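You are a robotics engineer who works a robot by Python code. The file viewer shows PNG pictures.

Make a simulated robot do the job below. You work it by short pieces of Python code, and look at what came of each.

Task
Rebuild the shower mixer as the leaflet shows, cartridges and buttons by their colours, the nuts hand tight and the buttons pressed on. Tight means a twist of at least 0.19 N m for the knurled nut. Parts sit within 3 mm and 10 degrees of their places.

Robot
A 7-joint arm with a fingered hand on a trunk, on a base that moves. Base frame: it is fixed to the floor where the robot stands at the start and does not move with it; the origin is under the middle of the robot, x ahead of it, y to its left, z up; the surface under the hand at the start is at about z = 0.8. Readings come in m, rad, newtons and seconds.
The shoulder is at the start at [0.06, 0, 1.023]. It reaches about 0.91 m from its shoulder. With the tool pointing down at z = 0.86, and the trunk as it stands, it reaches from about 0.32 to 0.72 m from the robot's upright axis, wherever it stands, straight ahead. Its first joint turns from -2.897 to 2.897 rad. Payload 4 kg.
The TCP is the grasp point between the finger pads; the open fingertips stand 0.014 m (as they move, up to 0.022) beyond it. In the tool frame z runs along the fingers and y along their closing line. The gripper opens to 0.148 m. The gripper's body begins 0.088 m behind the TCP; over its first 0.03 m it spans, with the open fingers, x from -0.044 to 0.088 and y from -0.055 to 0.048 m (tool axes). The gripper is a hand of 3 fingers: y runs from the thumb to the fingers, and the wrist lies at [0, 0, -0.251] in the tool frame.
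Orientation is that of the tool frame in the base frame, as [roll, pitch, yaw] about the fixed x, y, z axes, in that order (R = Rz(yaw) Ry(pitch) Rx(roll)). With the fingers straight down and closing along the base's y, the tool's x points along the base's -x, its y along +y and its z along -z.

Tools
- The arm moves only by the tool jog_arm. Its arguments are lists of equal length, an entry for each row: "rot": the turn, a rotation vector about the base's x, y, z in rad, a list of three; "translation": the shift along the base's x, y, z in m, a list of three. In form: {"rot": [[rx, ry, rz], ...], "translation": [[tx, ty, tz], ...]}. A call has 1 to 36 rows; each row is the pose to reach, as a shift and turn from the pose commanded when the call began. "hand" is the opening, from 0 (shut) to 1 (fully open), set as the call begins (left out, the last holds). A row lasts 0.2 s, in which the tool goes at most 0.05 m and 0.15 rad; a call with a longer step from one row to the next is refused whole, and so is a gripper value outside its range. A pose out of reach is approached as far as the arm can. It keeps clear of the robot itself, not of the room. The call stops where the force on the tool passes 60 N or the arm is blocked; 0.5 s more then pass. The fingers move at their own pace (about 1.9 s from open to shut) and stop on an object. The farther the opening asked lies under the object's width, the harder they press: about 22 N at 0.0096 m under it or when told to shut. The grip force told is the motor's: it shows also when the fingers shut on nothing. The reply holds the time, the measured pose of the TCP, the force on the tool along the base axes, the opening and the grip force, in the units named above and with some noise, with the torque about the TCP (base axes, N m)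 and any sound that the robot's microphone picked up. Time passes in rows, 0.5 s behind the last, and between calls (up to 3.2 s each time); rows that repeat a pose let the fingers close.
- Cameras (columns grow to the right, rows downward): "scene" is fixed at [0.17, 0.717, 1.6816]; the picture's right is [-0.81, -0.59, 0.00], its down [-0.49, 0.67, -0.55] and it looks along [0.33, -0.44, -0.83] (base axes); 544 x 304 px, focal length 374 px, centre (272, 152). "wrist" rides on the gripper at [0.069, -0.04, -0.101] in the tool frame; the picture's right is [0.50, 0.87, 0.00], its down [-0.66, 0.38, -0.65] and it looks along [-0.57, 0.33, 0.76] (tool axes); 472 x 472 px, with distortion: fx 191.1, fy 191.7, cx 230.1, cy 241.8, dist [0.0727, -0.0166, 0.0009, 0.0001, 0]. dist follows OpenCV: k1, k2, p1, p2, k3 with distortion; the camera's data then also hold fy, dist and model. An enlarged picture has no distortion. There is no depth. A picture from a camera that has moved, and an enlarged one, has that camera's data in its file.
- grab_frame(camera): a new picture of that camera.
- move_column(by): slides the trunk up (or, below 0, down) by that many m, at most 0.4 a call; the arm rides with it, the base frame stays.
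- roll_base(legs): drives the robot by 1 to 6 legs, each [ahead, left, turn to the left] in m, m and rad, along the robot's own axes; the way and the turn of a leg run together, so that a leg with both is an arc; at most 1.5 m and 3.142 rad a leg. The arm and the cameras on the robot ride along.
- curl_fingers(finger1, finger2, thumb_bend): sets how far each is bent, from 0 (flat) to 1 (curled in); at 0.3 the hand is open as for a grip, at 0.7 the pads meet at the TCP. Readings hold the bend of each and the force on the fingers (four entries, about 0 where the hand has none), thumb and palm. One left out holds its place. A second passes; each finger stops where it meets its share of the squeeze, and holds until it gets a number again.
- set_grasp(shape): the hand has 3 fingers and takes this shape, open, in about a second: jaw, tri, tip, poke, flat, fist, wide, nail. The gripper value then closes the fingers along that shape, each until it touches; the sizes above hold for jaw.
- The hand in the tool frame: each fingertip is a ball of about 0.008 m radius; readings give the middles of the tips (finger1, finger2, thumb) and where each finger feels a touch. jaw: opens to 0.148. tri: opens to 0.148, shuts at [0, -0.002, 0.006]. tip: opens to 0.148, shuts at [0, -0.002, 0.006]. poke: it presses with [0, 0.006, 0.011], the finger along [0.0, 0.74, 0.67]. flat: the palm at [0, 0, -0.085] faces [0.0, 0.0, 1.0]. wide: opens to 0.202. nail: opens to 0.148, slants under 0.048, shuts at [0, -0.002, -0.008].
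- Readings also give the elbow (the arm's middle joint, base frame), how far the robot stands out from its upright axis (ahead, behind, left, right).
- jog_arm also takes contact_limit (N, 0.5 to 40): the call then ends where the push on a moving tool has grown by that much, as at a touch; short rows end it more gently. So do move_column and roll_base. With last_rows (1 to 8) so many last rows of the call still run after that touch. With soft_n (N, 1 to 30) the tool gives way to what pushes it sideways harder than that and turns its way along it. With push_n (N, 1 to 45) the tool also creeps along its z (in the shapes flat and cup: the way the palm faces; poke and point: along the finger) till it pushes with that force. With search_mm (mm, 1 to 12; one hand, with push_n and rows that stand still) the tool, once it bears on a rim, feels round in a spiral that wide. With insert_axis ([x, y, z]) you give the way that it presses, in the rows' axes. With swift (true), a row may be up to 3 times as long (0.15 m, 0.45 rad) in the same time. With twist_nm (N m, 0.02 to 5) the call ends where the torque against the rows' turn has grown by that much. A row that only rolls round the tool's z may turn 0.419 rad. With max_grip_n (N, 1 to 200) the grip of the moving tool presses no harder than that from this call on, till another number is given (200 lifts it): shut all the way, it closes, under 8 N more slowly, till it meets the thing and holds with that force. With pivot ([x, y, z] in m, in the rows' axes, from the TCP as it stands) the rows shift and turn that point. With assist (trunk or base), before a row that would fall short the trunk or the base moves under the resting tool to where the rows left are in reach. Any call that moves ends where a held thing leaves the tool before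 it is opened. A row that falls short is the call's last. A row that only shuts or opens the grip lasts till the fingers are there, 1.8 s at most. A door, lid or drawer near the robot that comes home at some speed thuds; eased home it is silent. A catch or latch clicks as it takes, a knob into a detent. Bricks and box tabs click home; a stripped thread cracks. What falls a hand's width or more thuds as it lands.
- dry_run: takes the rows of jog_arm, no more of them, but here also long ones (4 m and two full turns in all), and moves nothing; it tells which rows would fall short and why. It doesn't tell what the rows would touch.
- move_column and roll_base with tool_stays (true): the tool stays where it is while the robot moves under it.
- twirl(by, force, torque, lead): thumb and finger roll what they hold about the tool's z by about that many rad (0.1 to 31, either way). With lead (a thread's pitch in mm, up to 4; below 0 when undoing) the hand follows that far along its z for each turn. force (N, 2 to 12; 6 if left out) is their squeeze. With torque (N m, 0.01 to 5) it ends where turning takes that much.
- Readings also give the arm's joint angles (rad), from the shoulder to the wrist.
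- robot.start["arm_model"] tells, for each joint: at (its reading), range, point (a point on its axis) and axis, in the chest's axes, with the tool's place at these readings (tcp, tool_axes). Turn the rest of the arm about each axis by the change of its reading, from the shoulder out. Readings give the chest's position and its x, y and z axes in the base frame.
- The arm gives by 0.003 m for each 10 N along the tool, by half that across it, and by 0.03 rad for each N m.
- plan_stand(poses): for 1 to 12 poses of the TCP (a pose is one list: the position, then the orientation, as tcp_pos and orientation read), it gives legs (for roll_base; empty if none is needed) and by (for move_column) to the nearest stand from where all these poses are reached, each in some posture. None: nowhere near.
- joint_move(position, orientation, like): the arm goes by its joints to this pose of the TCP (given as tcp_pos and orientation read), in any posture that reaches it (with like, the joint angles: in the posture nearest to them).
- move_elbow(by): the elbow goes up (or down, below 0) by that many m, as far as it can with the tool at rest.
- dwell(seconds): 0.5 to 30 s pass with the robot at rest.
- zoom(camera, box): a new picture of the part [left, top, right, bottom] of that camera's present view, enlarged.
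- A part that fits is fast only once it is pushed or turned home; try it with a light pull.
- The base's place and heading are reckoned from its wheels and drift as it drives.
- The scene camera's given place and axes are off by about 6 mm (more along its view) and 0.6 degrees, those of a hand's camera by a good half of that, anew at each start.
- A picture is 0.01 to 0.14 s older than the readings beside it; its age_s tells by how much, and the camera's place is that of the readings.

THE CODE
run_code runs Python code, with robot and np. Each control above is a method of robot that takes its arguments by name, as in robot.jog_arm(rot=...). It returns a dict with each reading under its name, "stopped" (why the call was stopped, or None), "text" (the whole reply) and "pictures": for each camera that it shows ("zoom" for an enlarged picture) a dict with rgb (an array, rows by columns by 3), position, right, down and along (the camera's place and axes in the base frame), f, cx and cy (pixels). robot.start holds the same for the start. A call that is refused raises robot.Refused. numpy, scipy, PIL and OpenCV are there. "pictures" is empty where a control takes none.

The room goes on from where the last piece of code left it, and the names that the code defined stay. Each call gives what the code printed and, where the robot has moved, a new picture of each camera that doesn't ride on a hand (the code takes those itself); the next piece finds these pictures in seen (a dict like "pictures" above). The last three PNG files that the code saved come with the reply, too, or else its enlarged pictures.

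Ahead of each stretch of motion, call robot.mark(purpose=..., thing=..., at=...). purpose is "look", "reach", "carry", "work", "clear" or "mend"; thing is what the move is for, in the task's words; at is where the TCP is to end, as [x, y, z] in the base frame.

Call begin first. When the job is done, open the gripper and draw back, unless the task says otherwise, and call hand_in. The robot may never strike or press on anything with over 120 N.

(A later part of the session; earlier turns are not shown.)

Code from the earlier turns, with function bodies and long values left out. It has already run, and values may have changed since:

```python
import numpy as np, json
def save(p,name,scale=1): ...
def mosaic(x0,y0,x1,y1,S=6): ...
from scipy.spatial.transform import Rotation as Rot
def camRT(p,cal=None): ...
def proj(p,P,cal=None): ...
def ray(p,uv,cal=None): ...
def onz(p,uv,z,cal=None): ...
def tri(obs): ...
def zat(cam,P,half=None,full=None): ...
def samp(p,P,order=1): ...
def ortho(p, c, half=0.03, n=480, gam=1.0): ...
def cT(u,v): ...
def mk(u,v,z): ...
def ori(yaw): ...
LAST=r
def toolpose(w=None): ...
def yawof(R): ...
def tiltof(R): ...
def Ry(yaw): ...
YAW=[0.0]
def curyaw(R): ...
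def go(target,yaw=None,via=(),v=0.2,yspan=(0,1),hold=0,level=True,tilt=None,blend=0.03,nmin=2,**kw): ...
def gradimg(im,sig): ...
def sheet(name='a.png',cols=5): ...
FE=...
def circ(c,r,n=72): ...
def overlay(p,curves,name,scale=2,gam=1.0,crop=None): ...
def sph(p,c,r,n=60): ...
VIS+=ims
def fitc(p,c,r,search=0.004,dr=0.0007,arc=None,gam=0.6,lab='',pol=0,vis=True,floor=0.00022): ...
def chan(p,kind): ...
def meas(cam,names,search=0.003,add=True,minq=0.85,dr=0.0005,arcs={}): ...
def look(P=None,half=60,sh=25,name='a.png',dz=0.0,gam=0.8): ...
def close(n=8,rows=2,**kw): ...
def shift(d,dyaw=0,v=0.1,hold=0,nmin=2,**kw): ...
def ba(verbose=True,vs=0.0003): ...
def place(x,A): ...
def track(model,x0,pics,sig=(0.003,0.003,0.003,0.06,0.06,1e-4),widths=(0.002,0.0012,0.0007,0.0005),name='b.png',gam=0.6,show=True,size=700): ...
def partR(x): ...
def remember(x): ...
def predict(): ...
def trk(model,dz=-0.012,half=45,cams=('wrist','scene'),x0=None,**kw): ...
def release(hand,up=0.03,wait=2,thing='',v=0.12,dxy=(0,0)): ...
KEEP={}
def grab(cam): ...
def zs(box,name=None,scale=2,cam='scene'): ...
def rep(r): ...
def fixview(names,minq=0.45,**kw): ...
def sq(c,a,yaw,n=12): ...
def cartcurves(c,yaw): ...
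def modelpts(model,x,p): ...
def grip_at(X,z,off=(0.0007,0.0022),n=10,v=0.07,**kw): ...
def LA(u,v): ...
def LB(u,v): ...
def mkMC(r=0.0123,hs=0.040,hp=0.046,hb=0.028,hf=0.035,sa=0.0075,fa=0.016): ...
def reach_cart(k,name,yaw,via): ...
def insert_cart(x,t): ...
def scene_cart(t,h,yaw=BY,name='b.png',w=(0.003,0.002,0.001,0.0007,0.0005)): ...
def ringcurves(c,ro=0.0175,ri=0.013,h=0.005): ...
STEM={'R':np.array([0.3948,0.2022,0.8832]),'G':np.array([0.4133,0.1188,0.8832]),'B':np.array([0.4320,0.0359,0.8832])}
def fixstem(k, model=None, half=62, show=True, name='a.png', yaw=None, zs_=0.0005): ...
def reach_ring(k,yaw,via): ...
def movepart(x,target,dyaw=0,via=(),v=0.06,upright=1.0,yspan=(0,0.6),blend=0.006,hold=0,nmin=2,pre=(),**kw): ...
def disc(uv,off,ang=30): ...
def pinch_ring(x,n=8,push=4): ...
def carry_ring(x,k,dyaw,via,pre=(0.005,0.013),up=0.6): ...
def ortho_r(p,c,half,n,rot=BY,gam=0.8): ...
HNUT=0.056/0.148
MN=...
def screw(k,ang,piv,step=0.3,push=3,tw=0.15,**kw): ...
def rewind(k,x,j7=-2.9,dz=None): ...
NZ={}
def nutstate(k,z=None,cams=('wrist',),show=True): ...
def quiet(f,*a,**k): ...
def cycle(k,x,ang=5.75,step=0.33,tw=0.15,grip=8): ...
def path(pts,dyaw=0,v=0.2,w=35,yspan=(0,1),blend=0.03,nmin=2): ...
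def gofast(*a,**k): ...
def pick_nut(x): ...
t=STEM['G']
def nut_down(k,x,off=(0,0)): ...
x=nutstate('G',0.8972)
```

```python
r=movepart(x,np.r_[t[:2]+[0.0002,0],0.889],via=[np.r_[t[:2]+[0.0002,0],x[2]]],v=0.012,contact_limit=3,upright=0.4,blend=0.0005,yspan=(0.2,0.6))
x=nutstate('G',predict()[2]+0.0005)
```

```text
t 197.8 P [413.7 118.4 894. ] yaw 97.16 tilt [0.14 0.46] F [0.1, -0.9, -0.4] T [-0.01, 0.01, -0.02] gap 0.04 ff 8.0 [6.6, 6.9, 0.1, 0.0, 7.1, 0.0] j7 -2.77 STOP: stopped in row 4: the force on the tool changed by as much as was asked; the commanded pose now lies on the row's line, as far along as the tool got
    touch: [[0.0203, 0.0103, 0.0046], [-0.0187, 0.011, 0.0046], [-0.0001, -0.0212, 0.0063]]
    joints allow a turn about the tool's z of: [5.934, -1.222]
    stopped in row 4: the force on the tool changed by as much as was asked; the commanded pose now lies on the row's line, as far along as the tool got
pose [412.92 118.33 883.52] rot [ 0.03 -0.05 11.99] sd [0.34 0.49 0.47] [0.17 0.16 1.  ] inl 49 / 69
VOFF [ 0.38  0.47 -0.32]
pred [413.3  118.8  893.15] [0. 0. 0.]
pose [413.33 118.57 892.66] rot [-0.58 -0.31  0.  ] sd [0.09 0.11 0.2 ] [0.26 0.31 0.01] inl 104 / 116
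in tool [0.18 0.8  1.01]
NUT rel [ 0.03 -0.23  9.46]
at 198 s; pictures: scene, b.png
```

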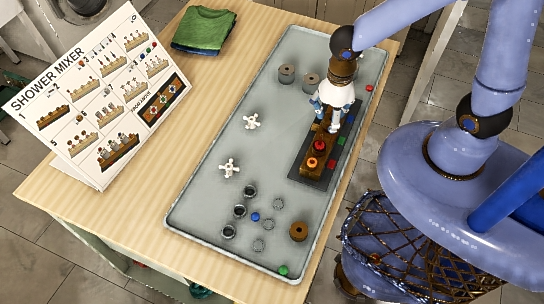

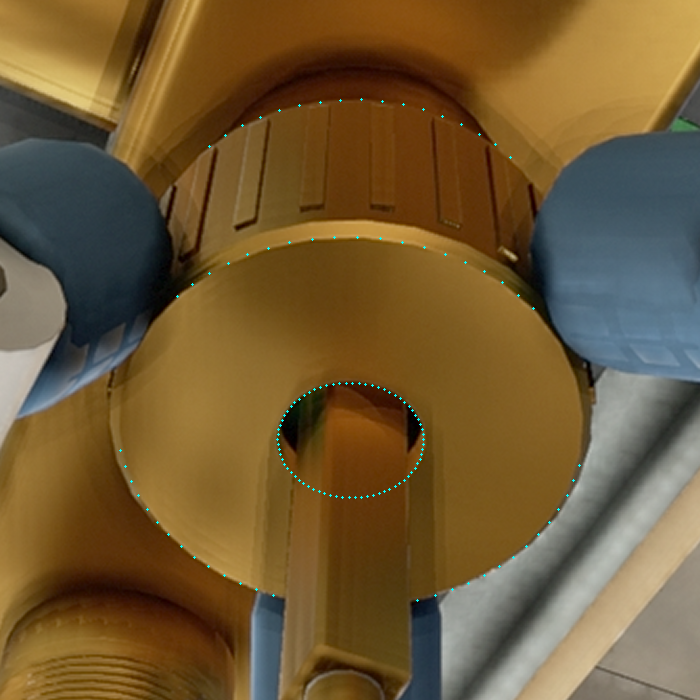

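```python
robot.mark(purpose='work',thing='knurled nut',at=[t[0],t[1],0.889])
P,R=toolpose(); piv=(t+x[:3])/2-P
r=quiet(screw,'G',5.65,piv,step=0.3,push=3,tw=0.15); x=quiet(nutstate,'G',NZ['G']-0.001)
if not r['stopped']: x,r=cycle('G',x)
```

```text
t 202.2 P [415.1 118.2 893.4] yaw -226.92 tilt [-0.44  0.43] F [0.1, 0.3, 0.8] T [-0.02, 0.04, 0.01] gap 0.0397 ff 7.9 [6.5, 7.2, 0.1, 0.0, 7.0, 0.1] j7 2.745  
turned 324.1
in tool [-0.04  1.    1.05]
NUT rel [0.73 0.08 8.38]
t 207.1 P [412.7 118.3 895.6] yaw 101.9 tilt [-0.36  0.47] F [-0.5, 0.6, -0.6] T [0.04, 0.01, 0.01] gap 0.0524 ff 0.1 [0.0, 0.0, 0.0, 0.0, 0.0, 0.1] j7 -2.887  
t 208.4 P [413.2 117.6 894. ] yaw 101.7 tilt [-0.28  0.45] F [2.3, 0.4, -0.8] T [-0.01, -0.05, -0.02] gap 0.0388 ff 8.4 [6.7, 6.8, 0.0, 0.0, 9.1, 0.0] j7 -2.883  
in tool [0.45 0.01 3.12]
NUT rel [ 0.54 -0.88  7.08]
t 212.6 P [412.8 118.9 893.3] yaw -227.65 tilt [-0.41  0.5 ] F [0.9, -0.2, 1.3] T [-0.01, -0.01, 0.07] gap 0.0391 ff 8.5 [7.2, 8.0, 0.0, 0.0, 8.6, 0.0] j7 2.745  
turned 329.4
in tool [0.75 0.29 2.51]
NUT rel [0.39 0.21 6.73]
at 213 s; pictures: scene, b.png
```

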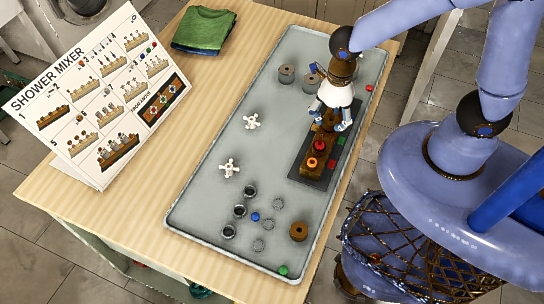

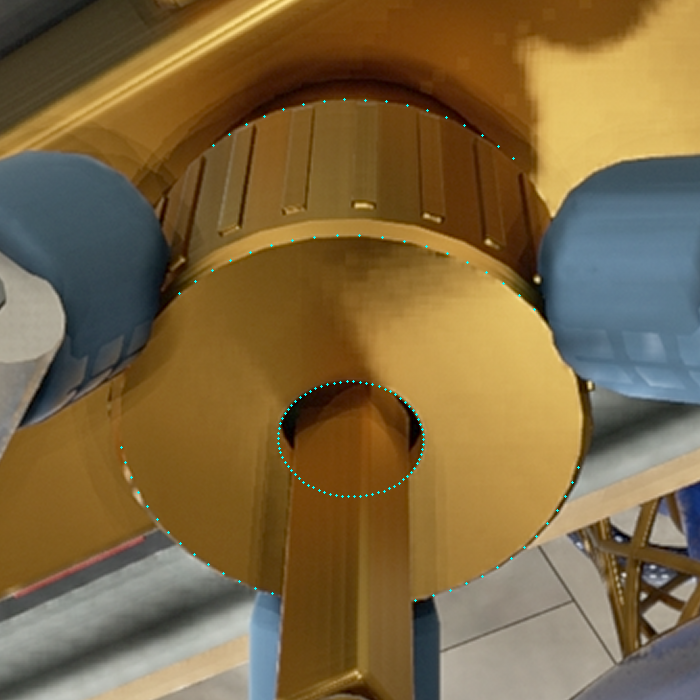

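```python
def screw(k,ang,piv,step=0.3,push=3,tw=0.15,slow_after=None,slow=0.12,**kw):
    P,R=toolpose(); y0=curyaw(R)
    if slow_after is None:
        n=int(np.ceil(abs(ang)/step))+1; w=np.ones(n)
        if n>3: w[0]=w[-1]=0.5
        a=-ang*np.cumsum(w)/w.sum()
    else:
        a=[step/2]
        while a[-1]<ang and len(a)<36: a.append(min(ang,a[-1]+(step if a[-1]<slow_after-step else max(slow,0.2 if a[-1]<slow_after else 0))))
        a=-np.array(a)
    d=-np.r_[piv[:2],0]
    rot=[[0,0,float(q)] for q in a]; tr=[list(map(float,Rot.from_rotvec([0,0,q]).apply(d)-d)) for q in a]
    args=dict(rot=rot,translation=tr,twist_nm=tw,**kw)
    if push: args['push_n']=push
    j0=LAST['joint angles'][6]; r=robot.jog_arm(**args); YAW[0]=y0-np.degrees(r['joint angles'][6]-j0); r=rep(r); print('turned',round(y0-YAW[0],1)); return r
def cycle(k,x,ang=5.75,step=0.33,tw=0.15,grip=8,**kw):
    P,R=toolpose()
    r=quiet(rewind,k,x,dz=x[2]+0.0038-P[2])
    if r['stopped']: return x,r
    r=quiet(close,grip); x=quiet(nutstate,k,show=False); P,R=toolpose(); piv=(STEM[k]+x[:3])/2-P
    r=quiet(screw,k,ang,piv,step=step,push=2,tw=tw,**kw)
    x=quiet(nutstate,k,NZ[k]-0.001); return x,r
x,r=cycle('G',x)
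if not r['stopped']: x,r=cycle('G',x,slow_after=3.2,grip=10,tw=0.2)
```

```text
t 217.5 P [413.2 118.2 892.2] yaw 100.93 tilt [-0.46  0.2 ] F [-0.1, 0.0, -0.3] T [-0.01, 0.0, 0.02] gap 0.0522 ff 0.0 [0.0, 0.0, 0.1, 0.1, 0.0, 0.1] j7 -2.878  
t 218.8 P [414.7 118.9 893.8] yaw 100.59 tilt [-0.37  0.33] F [-0.2, 1.6, 0.0] T [0.01, -0.02, -0.03] gap 0.0408 ff 7.7 [5.6, 6.8, 0.0, 0.1, 6.3, 0.0] j7 -2.875  
in tool [0.14 0.35 2.9 ]
NUT rel [ 0.22 -0.15  6.68]
t 223.1 P [411.6 118.8 891.2] yaw -228.9 tilt [-0.62  0.56] F [0.3, 0.7, 0.7] T [-0.02, 0.02, 0.03] gap 0.0402 ff 7.6 [7.2, 7.8, 0.0, 0.0, 8.1, 0.1] j7 2.751  
turned 329.5
in tool [0.36 0.06 2.65]
NUT rel [-0.17  0.34  5.01]
t 227.9 P [414.3 118.3 889.6] yaw 99.76 tilt [-0.53  0.5 ] F [-0.5, 0.2, -0.2] T [0.02, 0.03, 0.0] gap 0.0521 ff 0.0 [0.0, 0.0, 0.0, 0.0, 0.1, 0.0] j7 -2.873  
t 229.2 P [413.3 117.7 891. ] yaw 99.55 tilt [-0.47  0.53] F [1.3, 2.1, -0.1] T [0.02, -0.05, 0.0] gap 0.0396 ff 7.2 [5.5, 7.5, 0.0, 0.0, 7.6, 0.1] j7 -2.869  
in tool [-0.07 -0.02  1.89]
NUT rel [-0.32  0.45  5.12]
t 233.4 P [412.2 116.5 890.1] yaw -127.64 tilt [-0.18 -0.21] F [0.6, 1.9, 0.4] T [0.01, 0.06, 0.24] gap 0.0397 ff 10.3 [9.5, 9.3, 0.0, 0.1, 10.3, 0.0] j7 1.038 STOP: stopped in row 17: the torque grew by the amount asked; the commanded pose is now the measured one
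    stopped in row 17: the torque grew by the amount asked; the commanded pose is now the measured one
turned 227.2
in tool [ 0.88 -0.22  1.48]
NUT rel [-0.09  0.96  4.83]
at 233 s; pictures: scene, b.png
```

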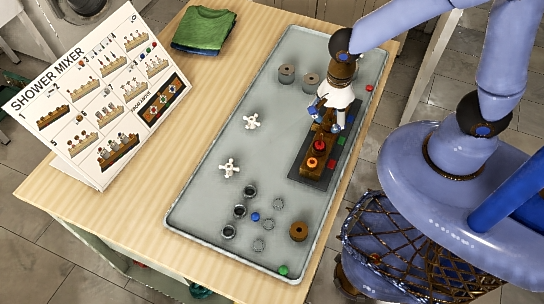

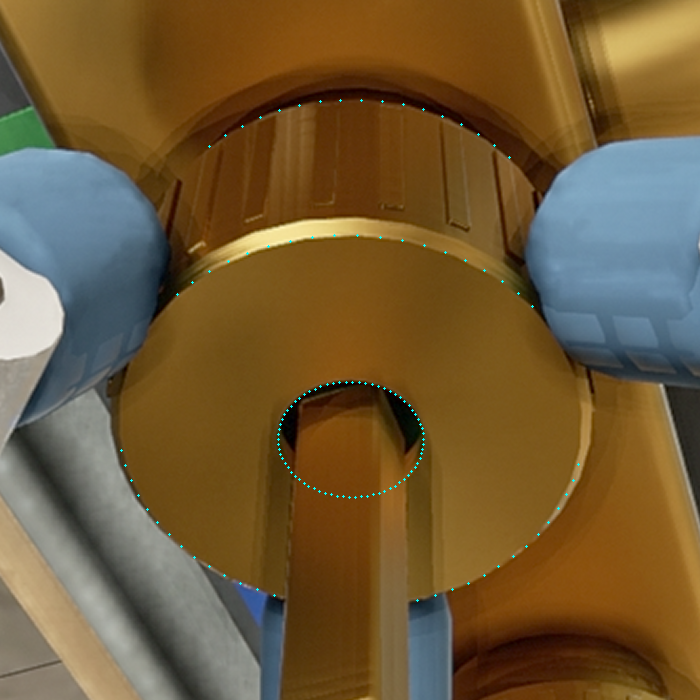

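```python
P,R=toolpose(); piv=(t+x[:3])/2-P
r=screw('G',0.3,piv,step=0.03,push=0,tw=0.08,max_grip_n=12)
```

```text
t 235.4 P [412.9 116.8 889.4] yaw -135.83 tilt [-0.28 -0.45] F [-0.2, -1.0, 1.5] T [-0.02, 0.02, 0.31] gap 0.0393 ff 12.2 [10.4, 11.5, 0.1, 0.1, 11.7, 0.0] j7 1.178 STOP: stopped in row 7: the torque grew by the amount asked; the commanded pose is now the measured one
    touch: [[0.0182, 0.0108, 0.0042], [-0.02, 0.0102, 0.0054], [0.0006, -0.0221, 0.0062]]
    joints allow a turn about the tool's z of: [1.92, -4.363]
    stopped in row 7: the torque grew by the amount asked; the commanded pose is now the measured one
turned 8.2
at 235 s; pictures: scene
```

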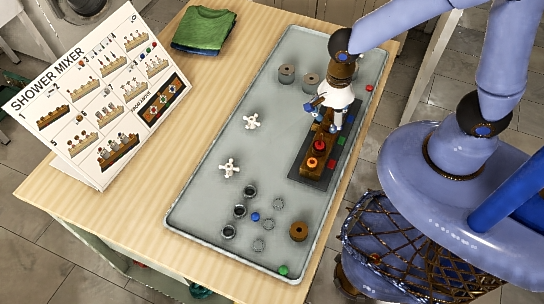

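```python
r=release(HNUT,0.068,thing='knurled nut',v=0.15)
c=FE['nutC'][0]; robot.mark(purpose='reach',thing='knurled nut',at=[c[0],c[1],0.831])
r=go([c[0],c[1],0.865],yaw=-17.4,via=[[0.355,0.30,0.96],[c[0],c[1],0.90]],hold=1,v=0.18,blend=0.04,yspan=(0.0,0.95),max_grip_n=8)
x=trk(MN,dz=-0.008,half=45,x0=np.r_[c[:2],0.8278,0,0,0],cams=('wrist',),sig=(0.002,0.002,0.001,0.002,0.002,1e-4),widths=(0.003,0.002,0.0012,0.0007,0.0005))
w=grab('wrist'); save(w,'a.png',2); KEEP['bG2']=zat('wrist',[0.295,0.503,0.81],45,w)
```

```text
t 237.9 P [412.6 115.4 956. ] yaw -135.91 tilt [-0.29 -0.4 ] F [-0.6, 0.1, -0.8] T [-0.01, 0.01, -0.01] gap 0.0544 ff 0.0 [0.0, 0.1, 0.0, 0.1, 0.0, 0.0] j7 1.168  
    joints allow a turn about the tool's z of: [1.745, -4.189]
t 242.3 P [318.7 407.7 867.1] yaw -17.66 tilt [-0.11 -0.38] F [-0.8, -0.7, 0.1] T [0.03, -0.03, -0.01] gap 0.0544 ff 0.1 [0.0, 0.0, 0.1, 0.0, 0.1, 0.0] j7 0.08  
    joints allow a turn about the tool's z of: [3.84, -3.665]
pred [317.42 405.84 827.8 ] [0. 0. 0.]
pose [318.61 405.31 829.19] rot [ 0.02  0.04 -0.  ] sd [0.13 0.04 0.25] [0.11 0.11 0.01] inl 119 / 134
in tool [-0.65 -2.04 37.97]
at 242 s; pictures: scene, b.png, a.png
```

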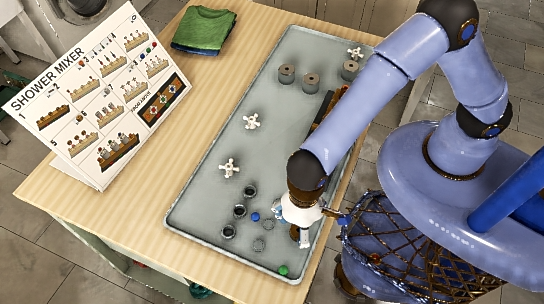

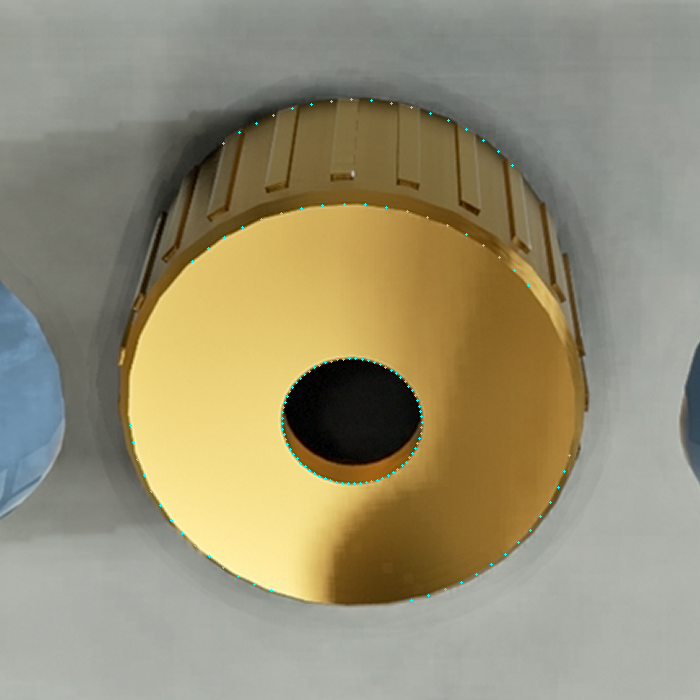

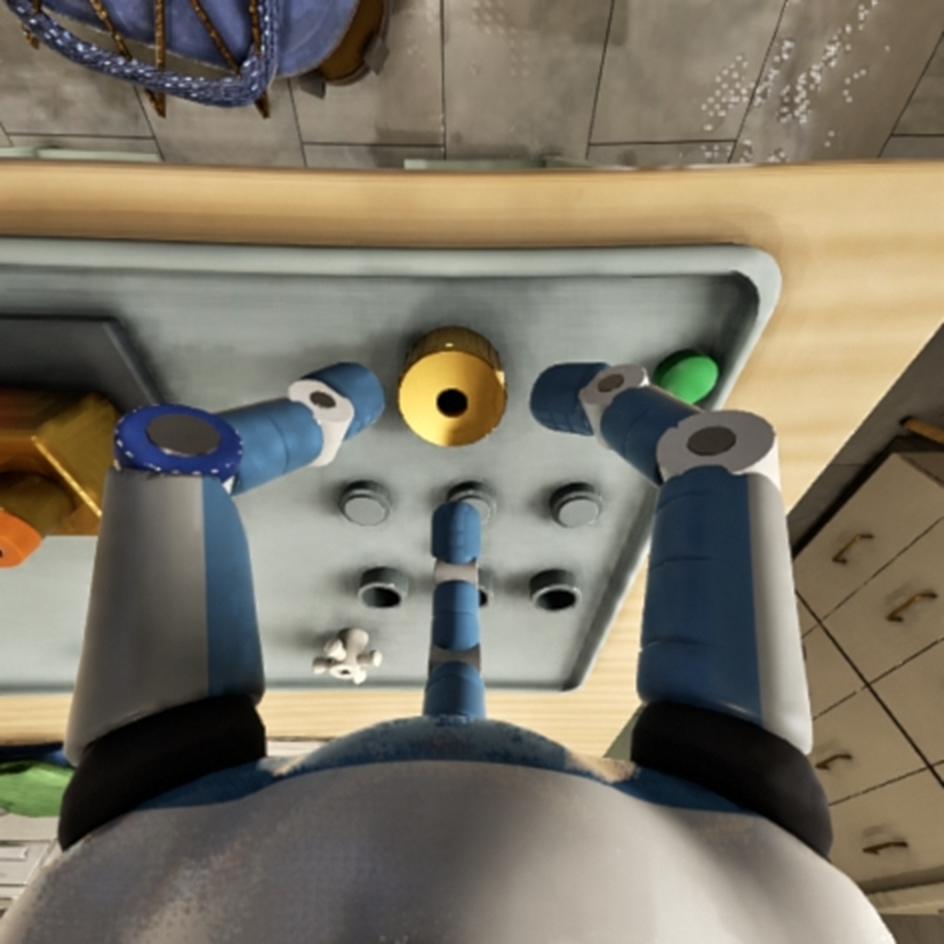

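```python
x[2]-=0.0005
x=pick_nut(x)
t=STEM['R']; robot.mark(purpose='carry',thing='knurled nut',at=[t[0],t[1],0.897])
r=movepart(x,np.r_[t[:2],0.9375],dyaw=28-YAW[0],via=[x[:3]+[0,0,0.07],[0.355,0.31,0.964],np.r_[t[:2],0.966]],v=0.18,blend=0.02,yspan=(0.05,0.85),hold=1,upright=0.5)
fixstem('G',[('b',0.0074,0.008,0.040,'v'),('b',0.0074,0,0.0403,'tT'),('c',0.0028,0.0457,'far')],half=60,name='c.png')
x=trk(MN,dz=-0.008,half=62,sig=(0.002,0.002,0.002,0.03,0.03,1e-4),widths=(0.002,0.0012,0.0007,0.0005)); print((x[:3]-t)*1000)
p=zat('wrist',t+[0,0,0.03],60); overlay(p,[circ(t+[0,0,0.0457],0.0028,30),circ(t,0.0123),circ(x[:3],0.00665),circ(FE['inR'][0]+[0,0,0.008],0.0124)],'a.png')
```

```text
t 243.4 P [319.7 406.4 830.1] yaw -17.75 tilt [-0.02  0.4 ] F [-0.6, 0.1, -0.5] T [0.04, 0.01, 0.01] gap 0.0544 ff 0.0 [0.0, 0.1, 0.0, 0.1, 0.1, 0.0] j7 0.105  
    joints allow a turn about the tool's z of: [3.84, -3.665]
t 244.7 P [319.6 406.4 830. ] yaw -17.75 tilt [-0.02  0.4 ] F [-0.7, -0.4, -0.3] T [0.0, -0.01, 0.03] gap 0.039 ff 5.8 [6.4, 6.8, 0.0, 0.1, 7.3, 0.0] j7 0.105  
    mean force: [-0.26, -0.07, 0.41]
    touch: [[0.0214, 0.0111, 0.0055], [-0.0177, 0.0122, 0.0059], [-0.0003, -0.0217, 0.0057]]
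    joints allow a turn about the tool's z of: [3.84, -3.665]
[[0.0247, 0.0144, 0.0059], [-0.0224, 0.016, 0.0058], [0.0005, -0.0271, 0.0055]]
pred [318.61 405.31 828.69] [ 0.02  0.04 -0.  ]
pose [318.47 407.94 828.02] rot [0.28 0.33 0.  ] sd [0.13 0.05 0.2 ] [0.31 0.22 0.01] inl 127 / 135
in tool [1.51 1.15 1.98]
t 247.4 P [395.3 202.7 941. ] yaw 28.28 tilt [-0.    0.06] F [-0.3, -1.1, -1.0] T [0.0, -0.01, -0.02] gap 0.0387 ff 7.6 [6.4, 7.2, 0.1, 0.0, 7.5, 0.0] j7 -1.379  
    touch: [[0.0208, 0.0111, 0.0048], [-0.0179, 0.0122, 0.0059], [0.0, -0.0205, 0.0056]]
    joints allow a turn about the tool's z of: [4.363, -2.618]
pose [413.51 118.44 884.21] rot [-0.19  0.12 14.65] sd [0.23 0.08 0.37] [0.09 0.16 0.8 ] inl 98 / 107
VOFF [-0.21  0.36 -1.01]
pred [393.19 203.32 937.98] [-0.24  0.13 46.03]
pose [393.49 203.56 937.48] rot [ 0.13  0.71 46.03] sd [0.05 0.04 0.07] [0.23 0.31 0.01] inl 187 / 228
in tool [1.14 1.21 2.49]
[-1.31284497  1.35796519 54.27786603]
at 247 s; pictures: scene, c.png, b.png, a.png
```

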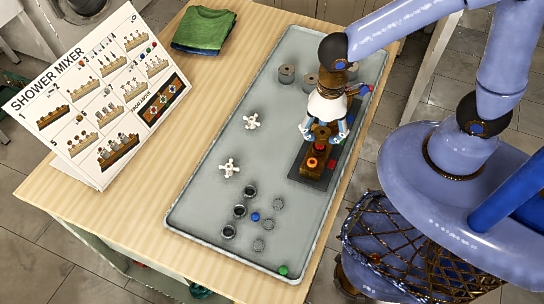

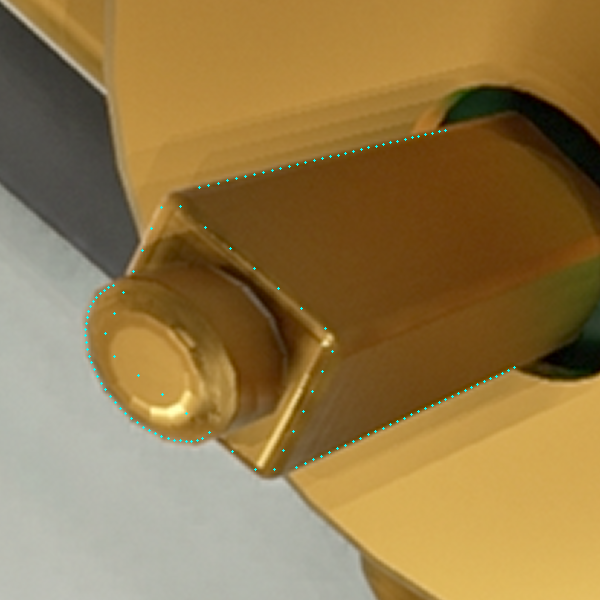

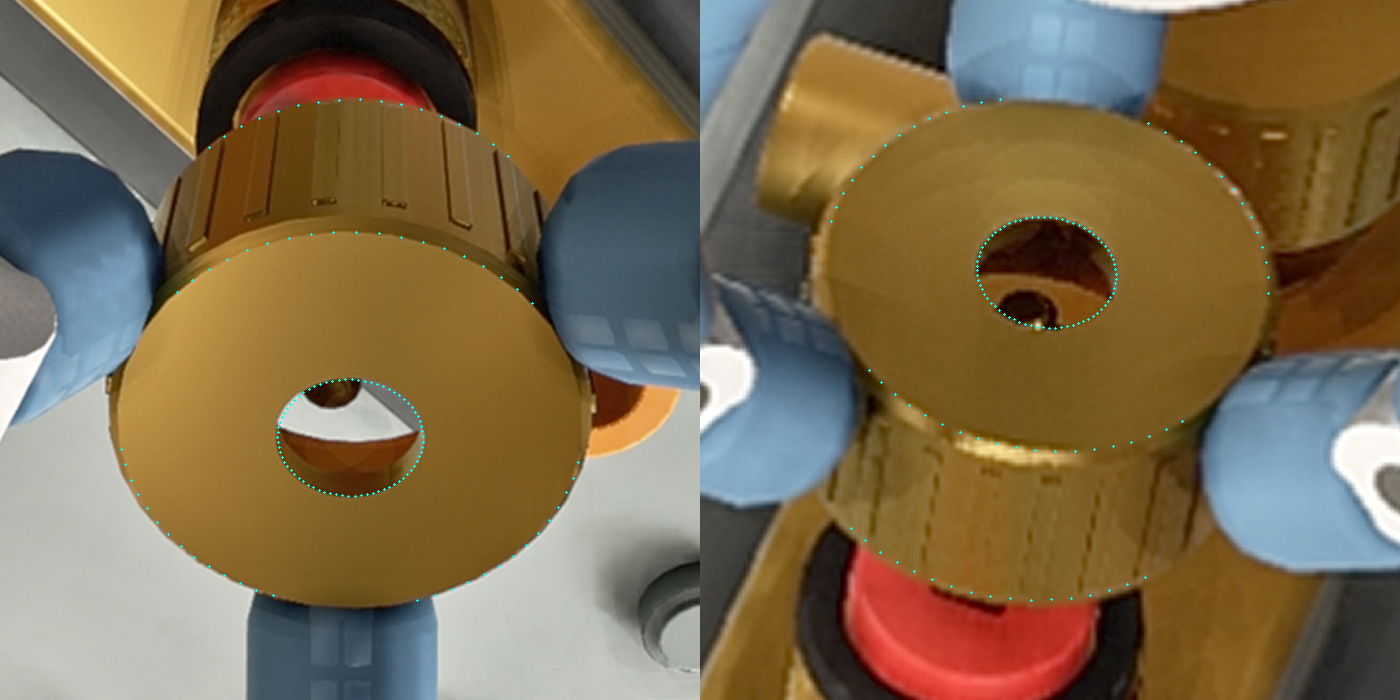

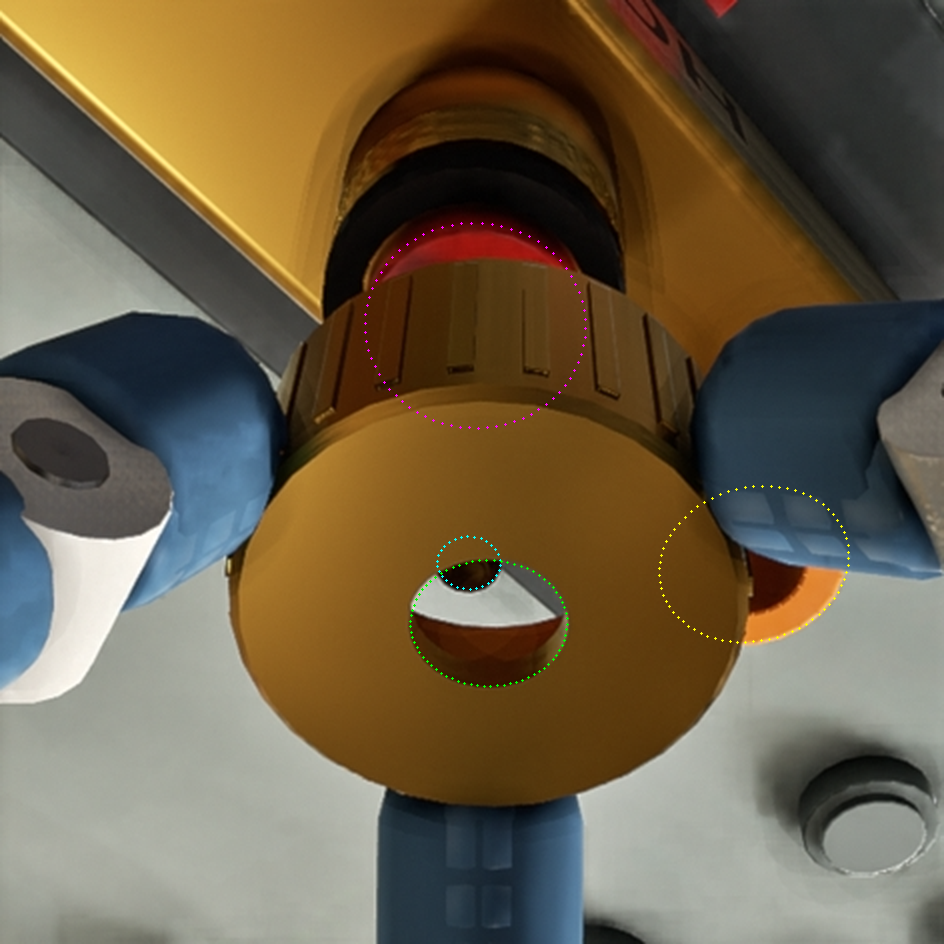

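```python
x=nut_down('R',x)
```

```text
t 252.2 P [394.9 202.  905.6] yaw 112.98 tilt [-0.1   0.49] F [0.3, 0.4, -0.7] T [-0.01, 0.01, -0.03] gap 0.038 ff 7.8 [7.4, 7.0, 0.0, 0.0, 7.5, 0.0] j7 -2.754  
    touch: [[0.0204, 0.0116, 0.0051], [-0.0192, 0.0124, 0.0058], [-0.0012, -0.0208, 0.0055]]
    joints allow a turn about the tool's z of: [5.934, -1.047]
pose [394.92 200.77 884.55] rot [-1.000e-02 -1.000e-02  1.227e+01] sd [0.41 0.33 0.48] [0.16 0.16 1.09] inl 64 / 71
VOFF [-0.12  1.43 -1.35]
pred [394.8 202.2 903.5] [0. 0. 0.]
pose [394.48 202.07 902.11] rot [-0.53 -0.21 -0.  ] sd [0.13 0.1  0.24] [0.36 0.3  0.01] inl 90 / 106
in tool [1.1  0.83 2.17]
NUT rel [-0.32 -0.13 18.91]
at 252 s; pictures: scene, b.png
```

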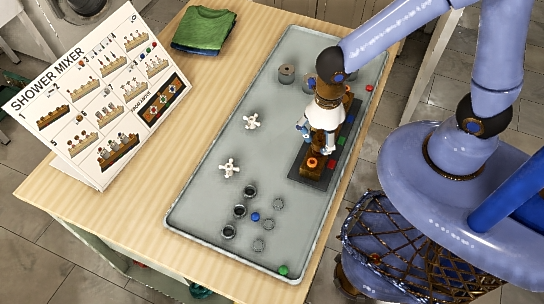

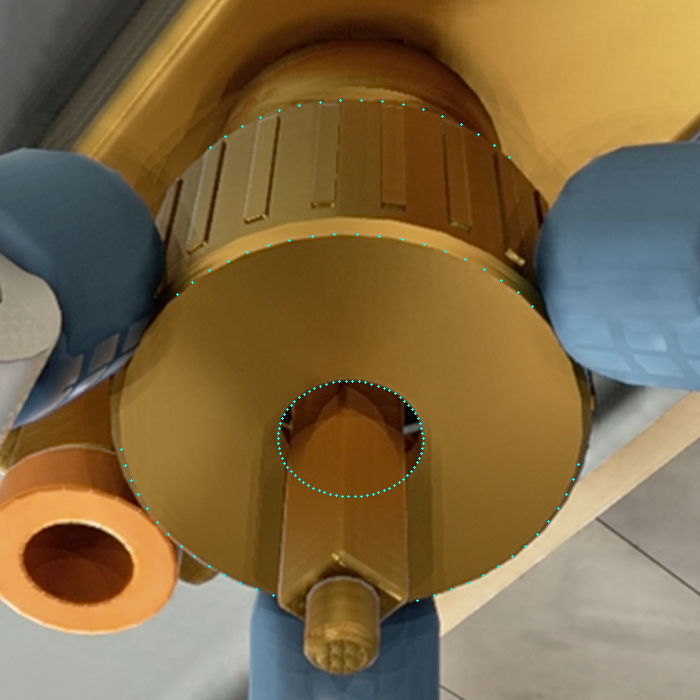

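```python
r=movepart(x,np.r_[t[:2],0.889],via=[np.r_[t[:2],0.901]],v=0.02,contact_limit=3,upright=0,blend=0.001)
x=nutstate('R',predict()[2]-0.0005)
```

```text
t 253.7 P [394.8 203.3 895.7] yaw 112.97 tilt [-0.06  0.36] F [-2.0, 0.0, -0.8] T [-0.02, 0.03, 0.0] gap 0.0387 ff 8.1 [7.0, 7.2, 0.0, 0.1, 6.7, 0.0] j7 -2.73 STOP: stopped in row 4: the force on the tool changed by as much as was asked; the commanded pose now lies on the row's line, as far along as the tool got
    touch: [[0.0201, 0.0115, 0.0052], [-0.019, 0.0116, 0.0059], [-0.0003, -0.0214, 0.0044]]
    joints allow a turn about the tool's z of: [5.934, -1.047]
    stopped in row 4: the force on the tool changed by as much as was asked; the commanded pose now lies on the row's line, as far along as the tool got
pose [393.55 203.06 884.77] rot [-1.000e-02 -1.000e-02  1.234e+01] sd [0.42 0.33 0.43] [0.17 0.17 1.1 ] inl 38 / 57
VOFF [ 1.25 -0.86 -1.57]
pred [394.8 202.2 893. ] [0. 0. 0.]
pose [395.2  201.31 892.08] rot [-0.28 -0.59  0.  ] sd [0.13 0.1  0.25] [0.36 0.29 0.01] inl 86 / 106
in tool [0.75 1.26 2.01]
NUT rel [ 0.4  -0.89  8.88]
at 254 s; pictures: scene, b.png
```

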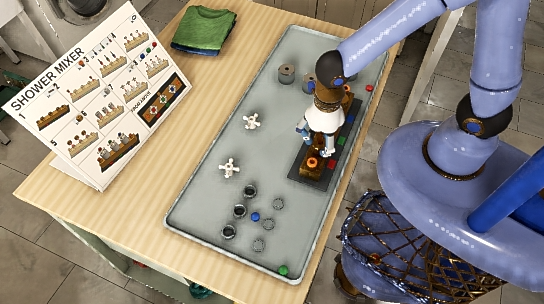

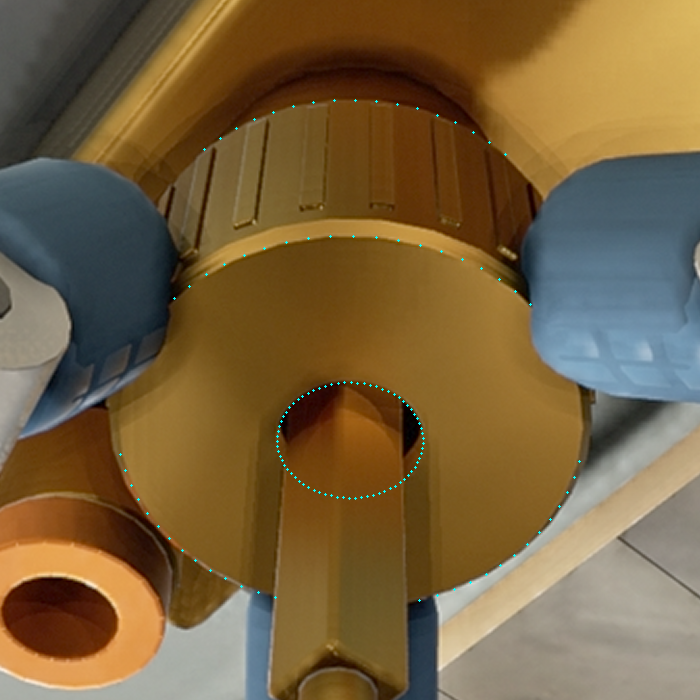

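```python
robot.mark(purpose='work',thing='knurled nut',at=[t[0],t[1],0.889])
P,R=toolpose(); piv=(t+x[:3])/2-P
r=quiet(screw,'R',5.65,piv,step=0.3,push=3,tw=0.15); x=quiet(nutstate,'R',NZ['R']-0.001)
if not r['stopped']: x,r=cycle('R',x)
if not r['stopped']: x,r=cycle('R',x)
```

```text
t 258.2 P [395.4 201.5 892.6] yaw -210.56 tilt [-0.52  0.31] F [-0.8, 1.1, 1.0] T [0.01, 0.03, 0.06] gap 0.0369 ff 8.0 [6.5, 8.1, 0.0, 0.0, 7.1, 0.0] j7 2.683  
turned 323.5
in tool [0.52 0.71 2.06]
NUT rel [-1.56 -0.08  6.99]
t 263.1 P [395.6 201.  894.9] yaw 114.49 tilt [0.05 0.46] F [0.0, -0.4, 0.1] T [0.02, 0.0, -0.02] gap 0.0526 ff 0.0 [0.0, 0.0, 0.1, 0.0, 0.1, 0.0] j7 -2.765  
t 264.3 P [397.7 200.1 893.2] yaw 114.19 tilt [0.01 0.35] F [-0.5, -0.3, -0.1] T [0.01, 0.03, -0.01] gap 0.0401 ff 5.6 [4.9, 4.5, 0.0, 0.0, 4.7, 0.0] j7 -2.759  
in tool [-0.79  1.33  2.21]
NUT rel [-0.12 -0.47  7.28]
t 268.5 P [396.  200.4 890.9] yaw -215.39 tilt [-0.45  0.23] F [-0.4, -0.2, 1.5] T [0.0, -0.01, 0.06] gap 0.0406 ff 7.7 [6.9, 7.1, 0.1, 0.1, 6.5, 0.1] j7 2.756  
turned 329.6
in tool [-0.76  1.25  1.69]
NUT rel [-1.06 -0.07  6.06]
t 273.4 P [396.5 200.5 893.3] yaw 113.66 tilt [0.01 0.27] F [0.7, 0.6, 0.9] T [0.0, -0.01, 0.0] gap 0.0532 ff 0.0 [0.0, 0.0, 0.0, 0.0, 0.0, 0.1] j7 -2.754  
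t 274.7 P [395.5 200.  893.9] yaw 113.44 tilt [-0.12  0.26] F [0.7, -0.1, 0.6] T [0.02, -0.01, -0.03] gap 0.0406 ff 7.4 [4.9, 4.8, 0.0, 0.0, 4.9, 0.1] j7 -2.751  
in tool [-0.72  0.92  2.57]
NUT rel [ 0.23 -0.68  7.19]
t 279.0 P [395.8 201.  890.7] yaw -216.05 tilt [-0.35  0.03] F [-0.4, -1.3, 2.8] T [0.02, 0.02, 0.08] gap 0.0406 ff 8.2 [6.7, 6.9, 0.0, 0.1, 7.0, 0.1] j7 2.768  
turned 329.5
in tool [-0.35  0.65  2.02]
NUT rel [-0.13 -0.23  5.32]
at 279 s; pictures: scene, b.png
```

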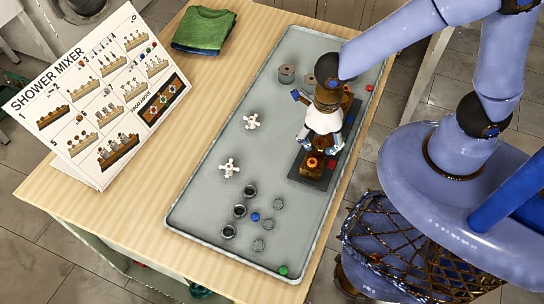

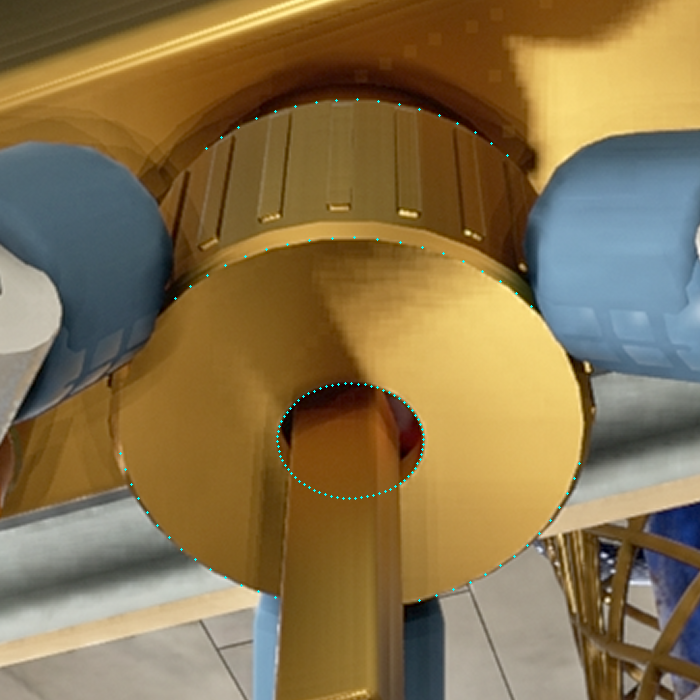

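```python
x,r=cycle('R',x,slow_after=3.2,grip=11,tw=0.22)
if r['stopped'] and r['ft_torque'][2]<0.28:
    P,R=toolpose(); piv=(t+x[:3])/2-P
    r=screw('R',0.4,piv,step=0.03,push=0,tw=max(0.07,0.32-r['ft_torque'][2]),max_grip_n=12)
```

```text
t 283.9 P [394.9 201.9 891.3] yaw 113.93 tilt [-0.2   0.36] F [0.2, 0.1, -1.1] T [-0.02, -0.03, -0.01] gap 0.0534 ff 0.0 [0.0, 0.0, 0.0, 0.0, 0.1, 0.0] j7 -2.765  
t 285.2 P [394.6 201.3 891. ] yaw 113.9 tilt [-0.19  0.44] F [-1.0, -0.5, -0.4] T [0.0, 0.02, 0.0] gap 0.0401 ff 10.9 [8.8, 9.6, 0.0, 0.0, 8.4, 0.1] j7 -2.761  
in tool [0.32 0.16 2.79]
NUT rel [-0.63 -0.05  5.03]
t 289.5 P [394.6 200.9 890.3] yaw -114.52 tilt [-0.33 -0.31] F [-0.6, 2.9, -0.1] T [0.0, 0.0, 0.2] gap 0.0408 ff 10.2 [10.4, 9.6, 0.1, 0.1, 10.1, 0.0] j7 1.061 STOP: stopped in row 17: the torque grew by the amount asked; the commanded pose is now the measured one
    stopped in row 17: the torque grew by the amount asked; the commanded pose is now the measured one
turned 228.4
in tool [ 0.8  -0.62  2.64]
NUT rel [-0.53 -0.13  4.39]
t 291.2 P [395.2 199.8 891.5] yaw -119.01 tilt [-0.37 -0.45] F [-0.5, 0.9, 1.0] T [-0.01, -0.03, 0.28] gap 0.0408 ff 12.3 [11.7, 11.1, 0.0, 0.0, 11.0, 0.1] j7 1.141 STOP: stopped in row 5: the torque grew by the amount asked; the commanded pose is now the measured one
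    touch: [[0.0185, 0.0116, 0.0047], [-0.0188, 0.0097, 0.005], [0.0009, -0.0233, 0.0051]]
    joints allow a turn about the tool's z of: [1.92, -5.236]
    stopped in row 5: the torque grew by the amount asked; the commanded pose is now the measured one
turned 4.5
at 291 s; pictures: scene, b.png
```

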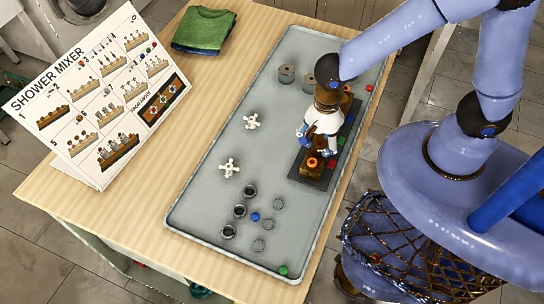

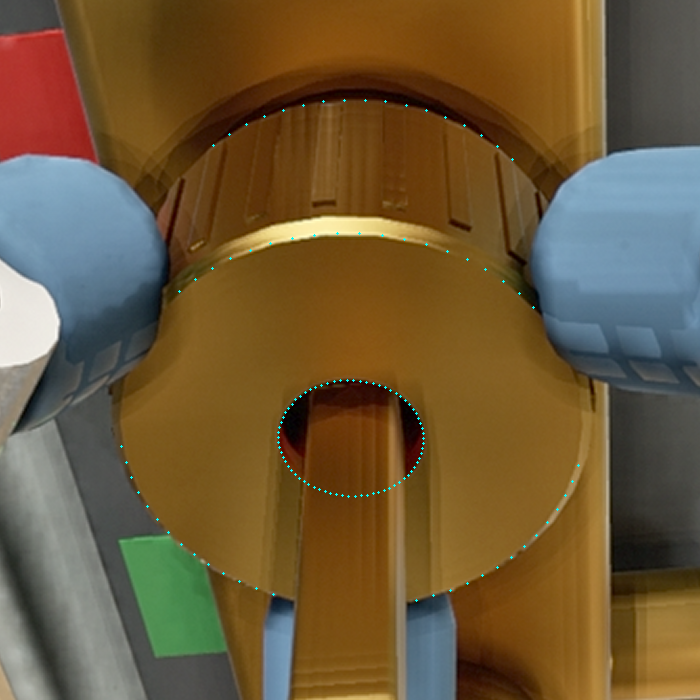

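```python
r=release(HNUT,0.067,thing='knurled nut',v=0.15)
HSL=0.066/0.148
c=FE['slB'][0]; robot.mark(purpose='reach',thing='chrome sleeve',at=[c[0],c[1],0.848])
r=go([c[0],c[1],0.885],yaw=-22.4,via=[[0.52,0.10,0.96],[c[0],c[1],0.915]],hold=1,v=0.18,blend=0.04,yspan=(0.0,0.95),hand=HSL,max_grip_n=8)
m=meas('wrist',['slB'],add=False); VIS.clear(); X=m['slB']['X']
p=zat('wrist',X-[0,0,0.012],55)
cs=lambda X:[circ(X,0.0067),circ(X,0.0235),circ(X-[0,0,0.003],0.0265),circ(X-[0,0,0.043],0.0265)]
overlay(p,cs(X),'a.png'); c2=FE['slA'][0]; overlay(zat('scene',c2-[0,0,0.02],25),cs(c2),'b.png')
save(zat('scene',STEM['G'],75),'c.png',2)
```

```text
t 293.5 P [395.5 199.  957. ] yaw -119.52 tilt [-0.36 -0.44] F [0.4, -0.3, 1.3] T [0.01, 0.04, 0.02] gap 0.0555 ff 0.1 [0.0, 0.1, 0.0, 0.0, 0.0, 0.0] j7 1.129  
    joints allow a turn about the tool's z of: [1.92, -4.189]
t 297.1 P [643.   -2.  884.2] yaw -22.08 tilt [ 0.03 -0.29] F [0.2, 0.5, -1.0] T [-0.01, 0.02, 0.04] gap 0.0655 ff 0.0 [0.0, 0.0, 0.0, 0.0, 0.0, 0.0] j7 -1.112  
    joints allow a turn about the tool's z of: [4.712, -2.443]
wrist slB [641.2   -3.28 846.88] d 13.43 q 0.8 dev [-0.28 -1.06]
at 297 s; pictures: scene, a.png, b.png, c.png
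```

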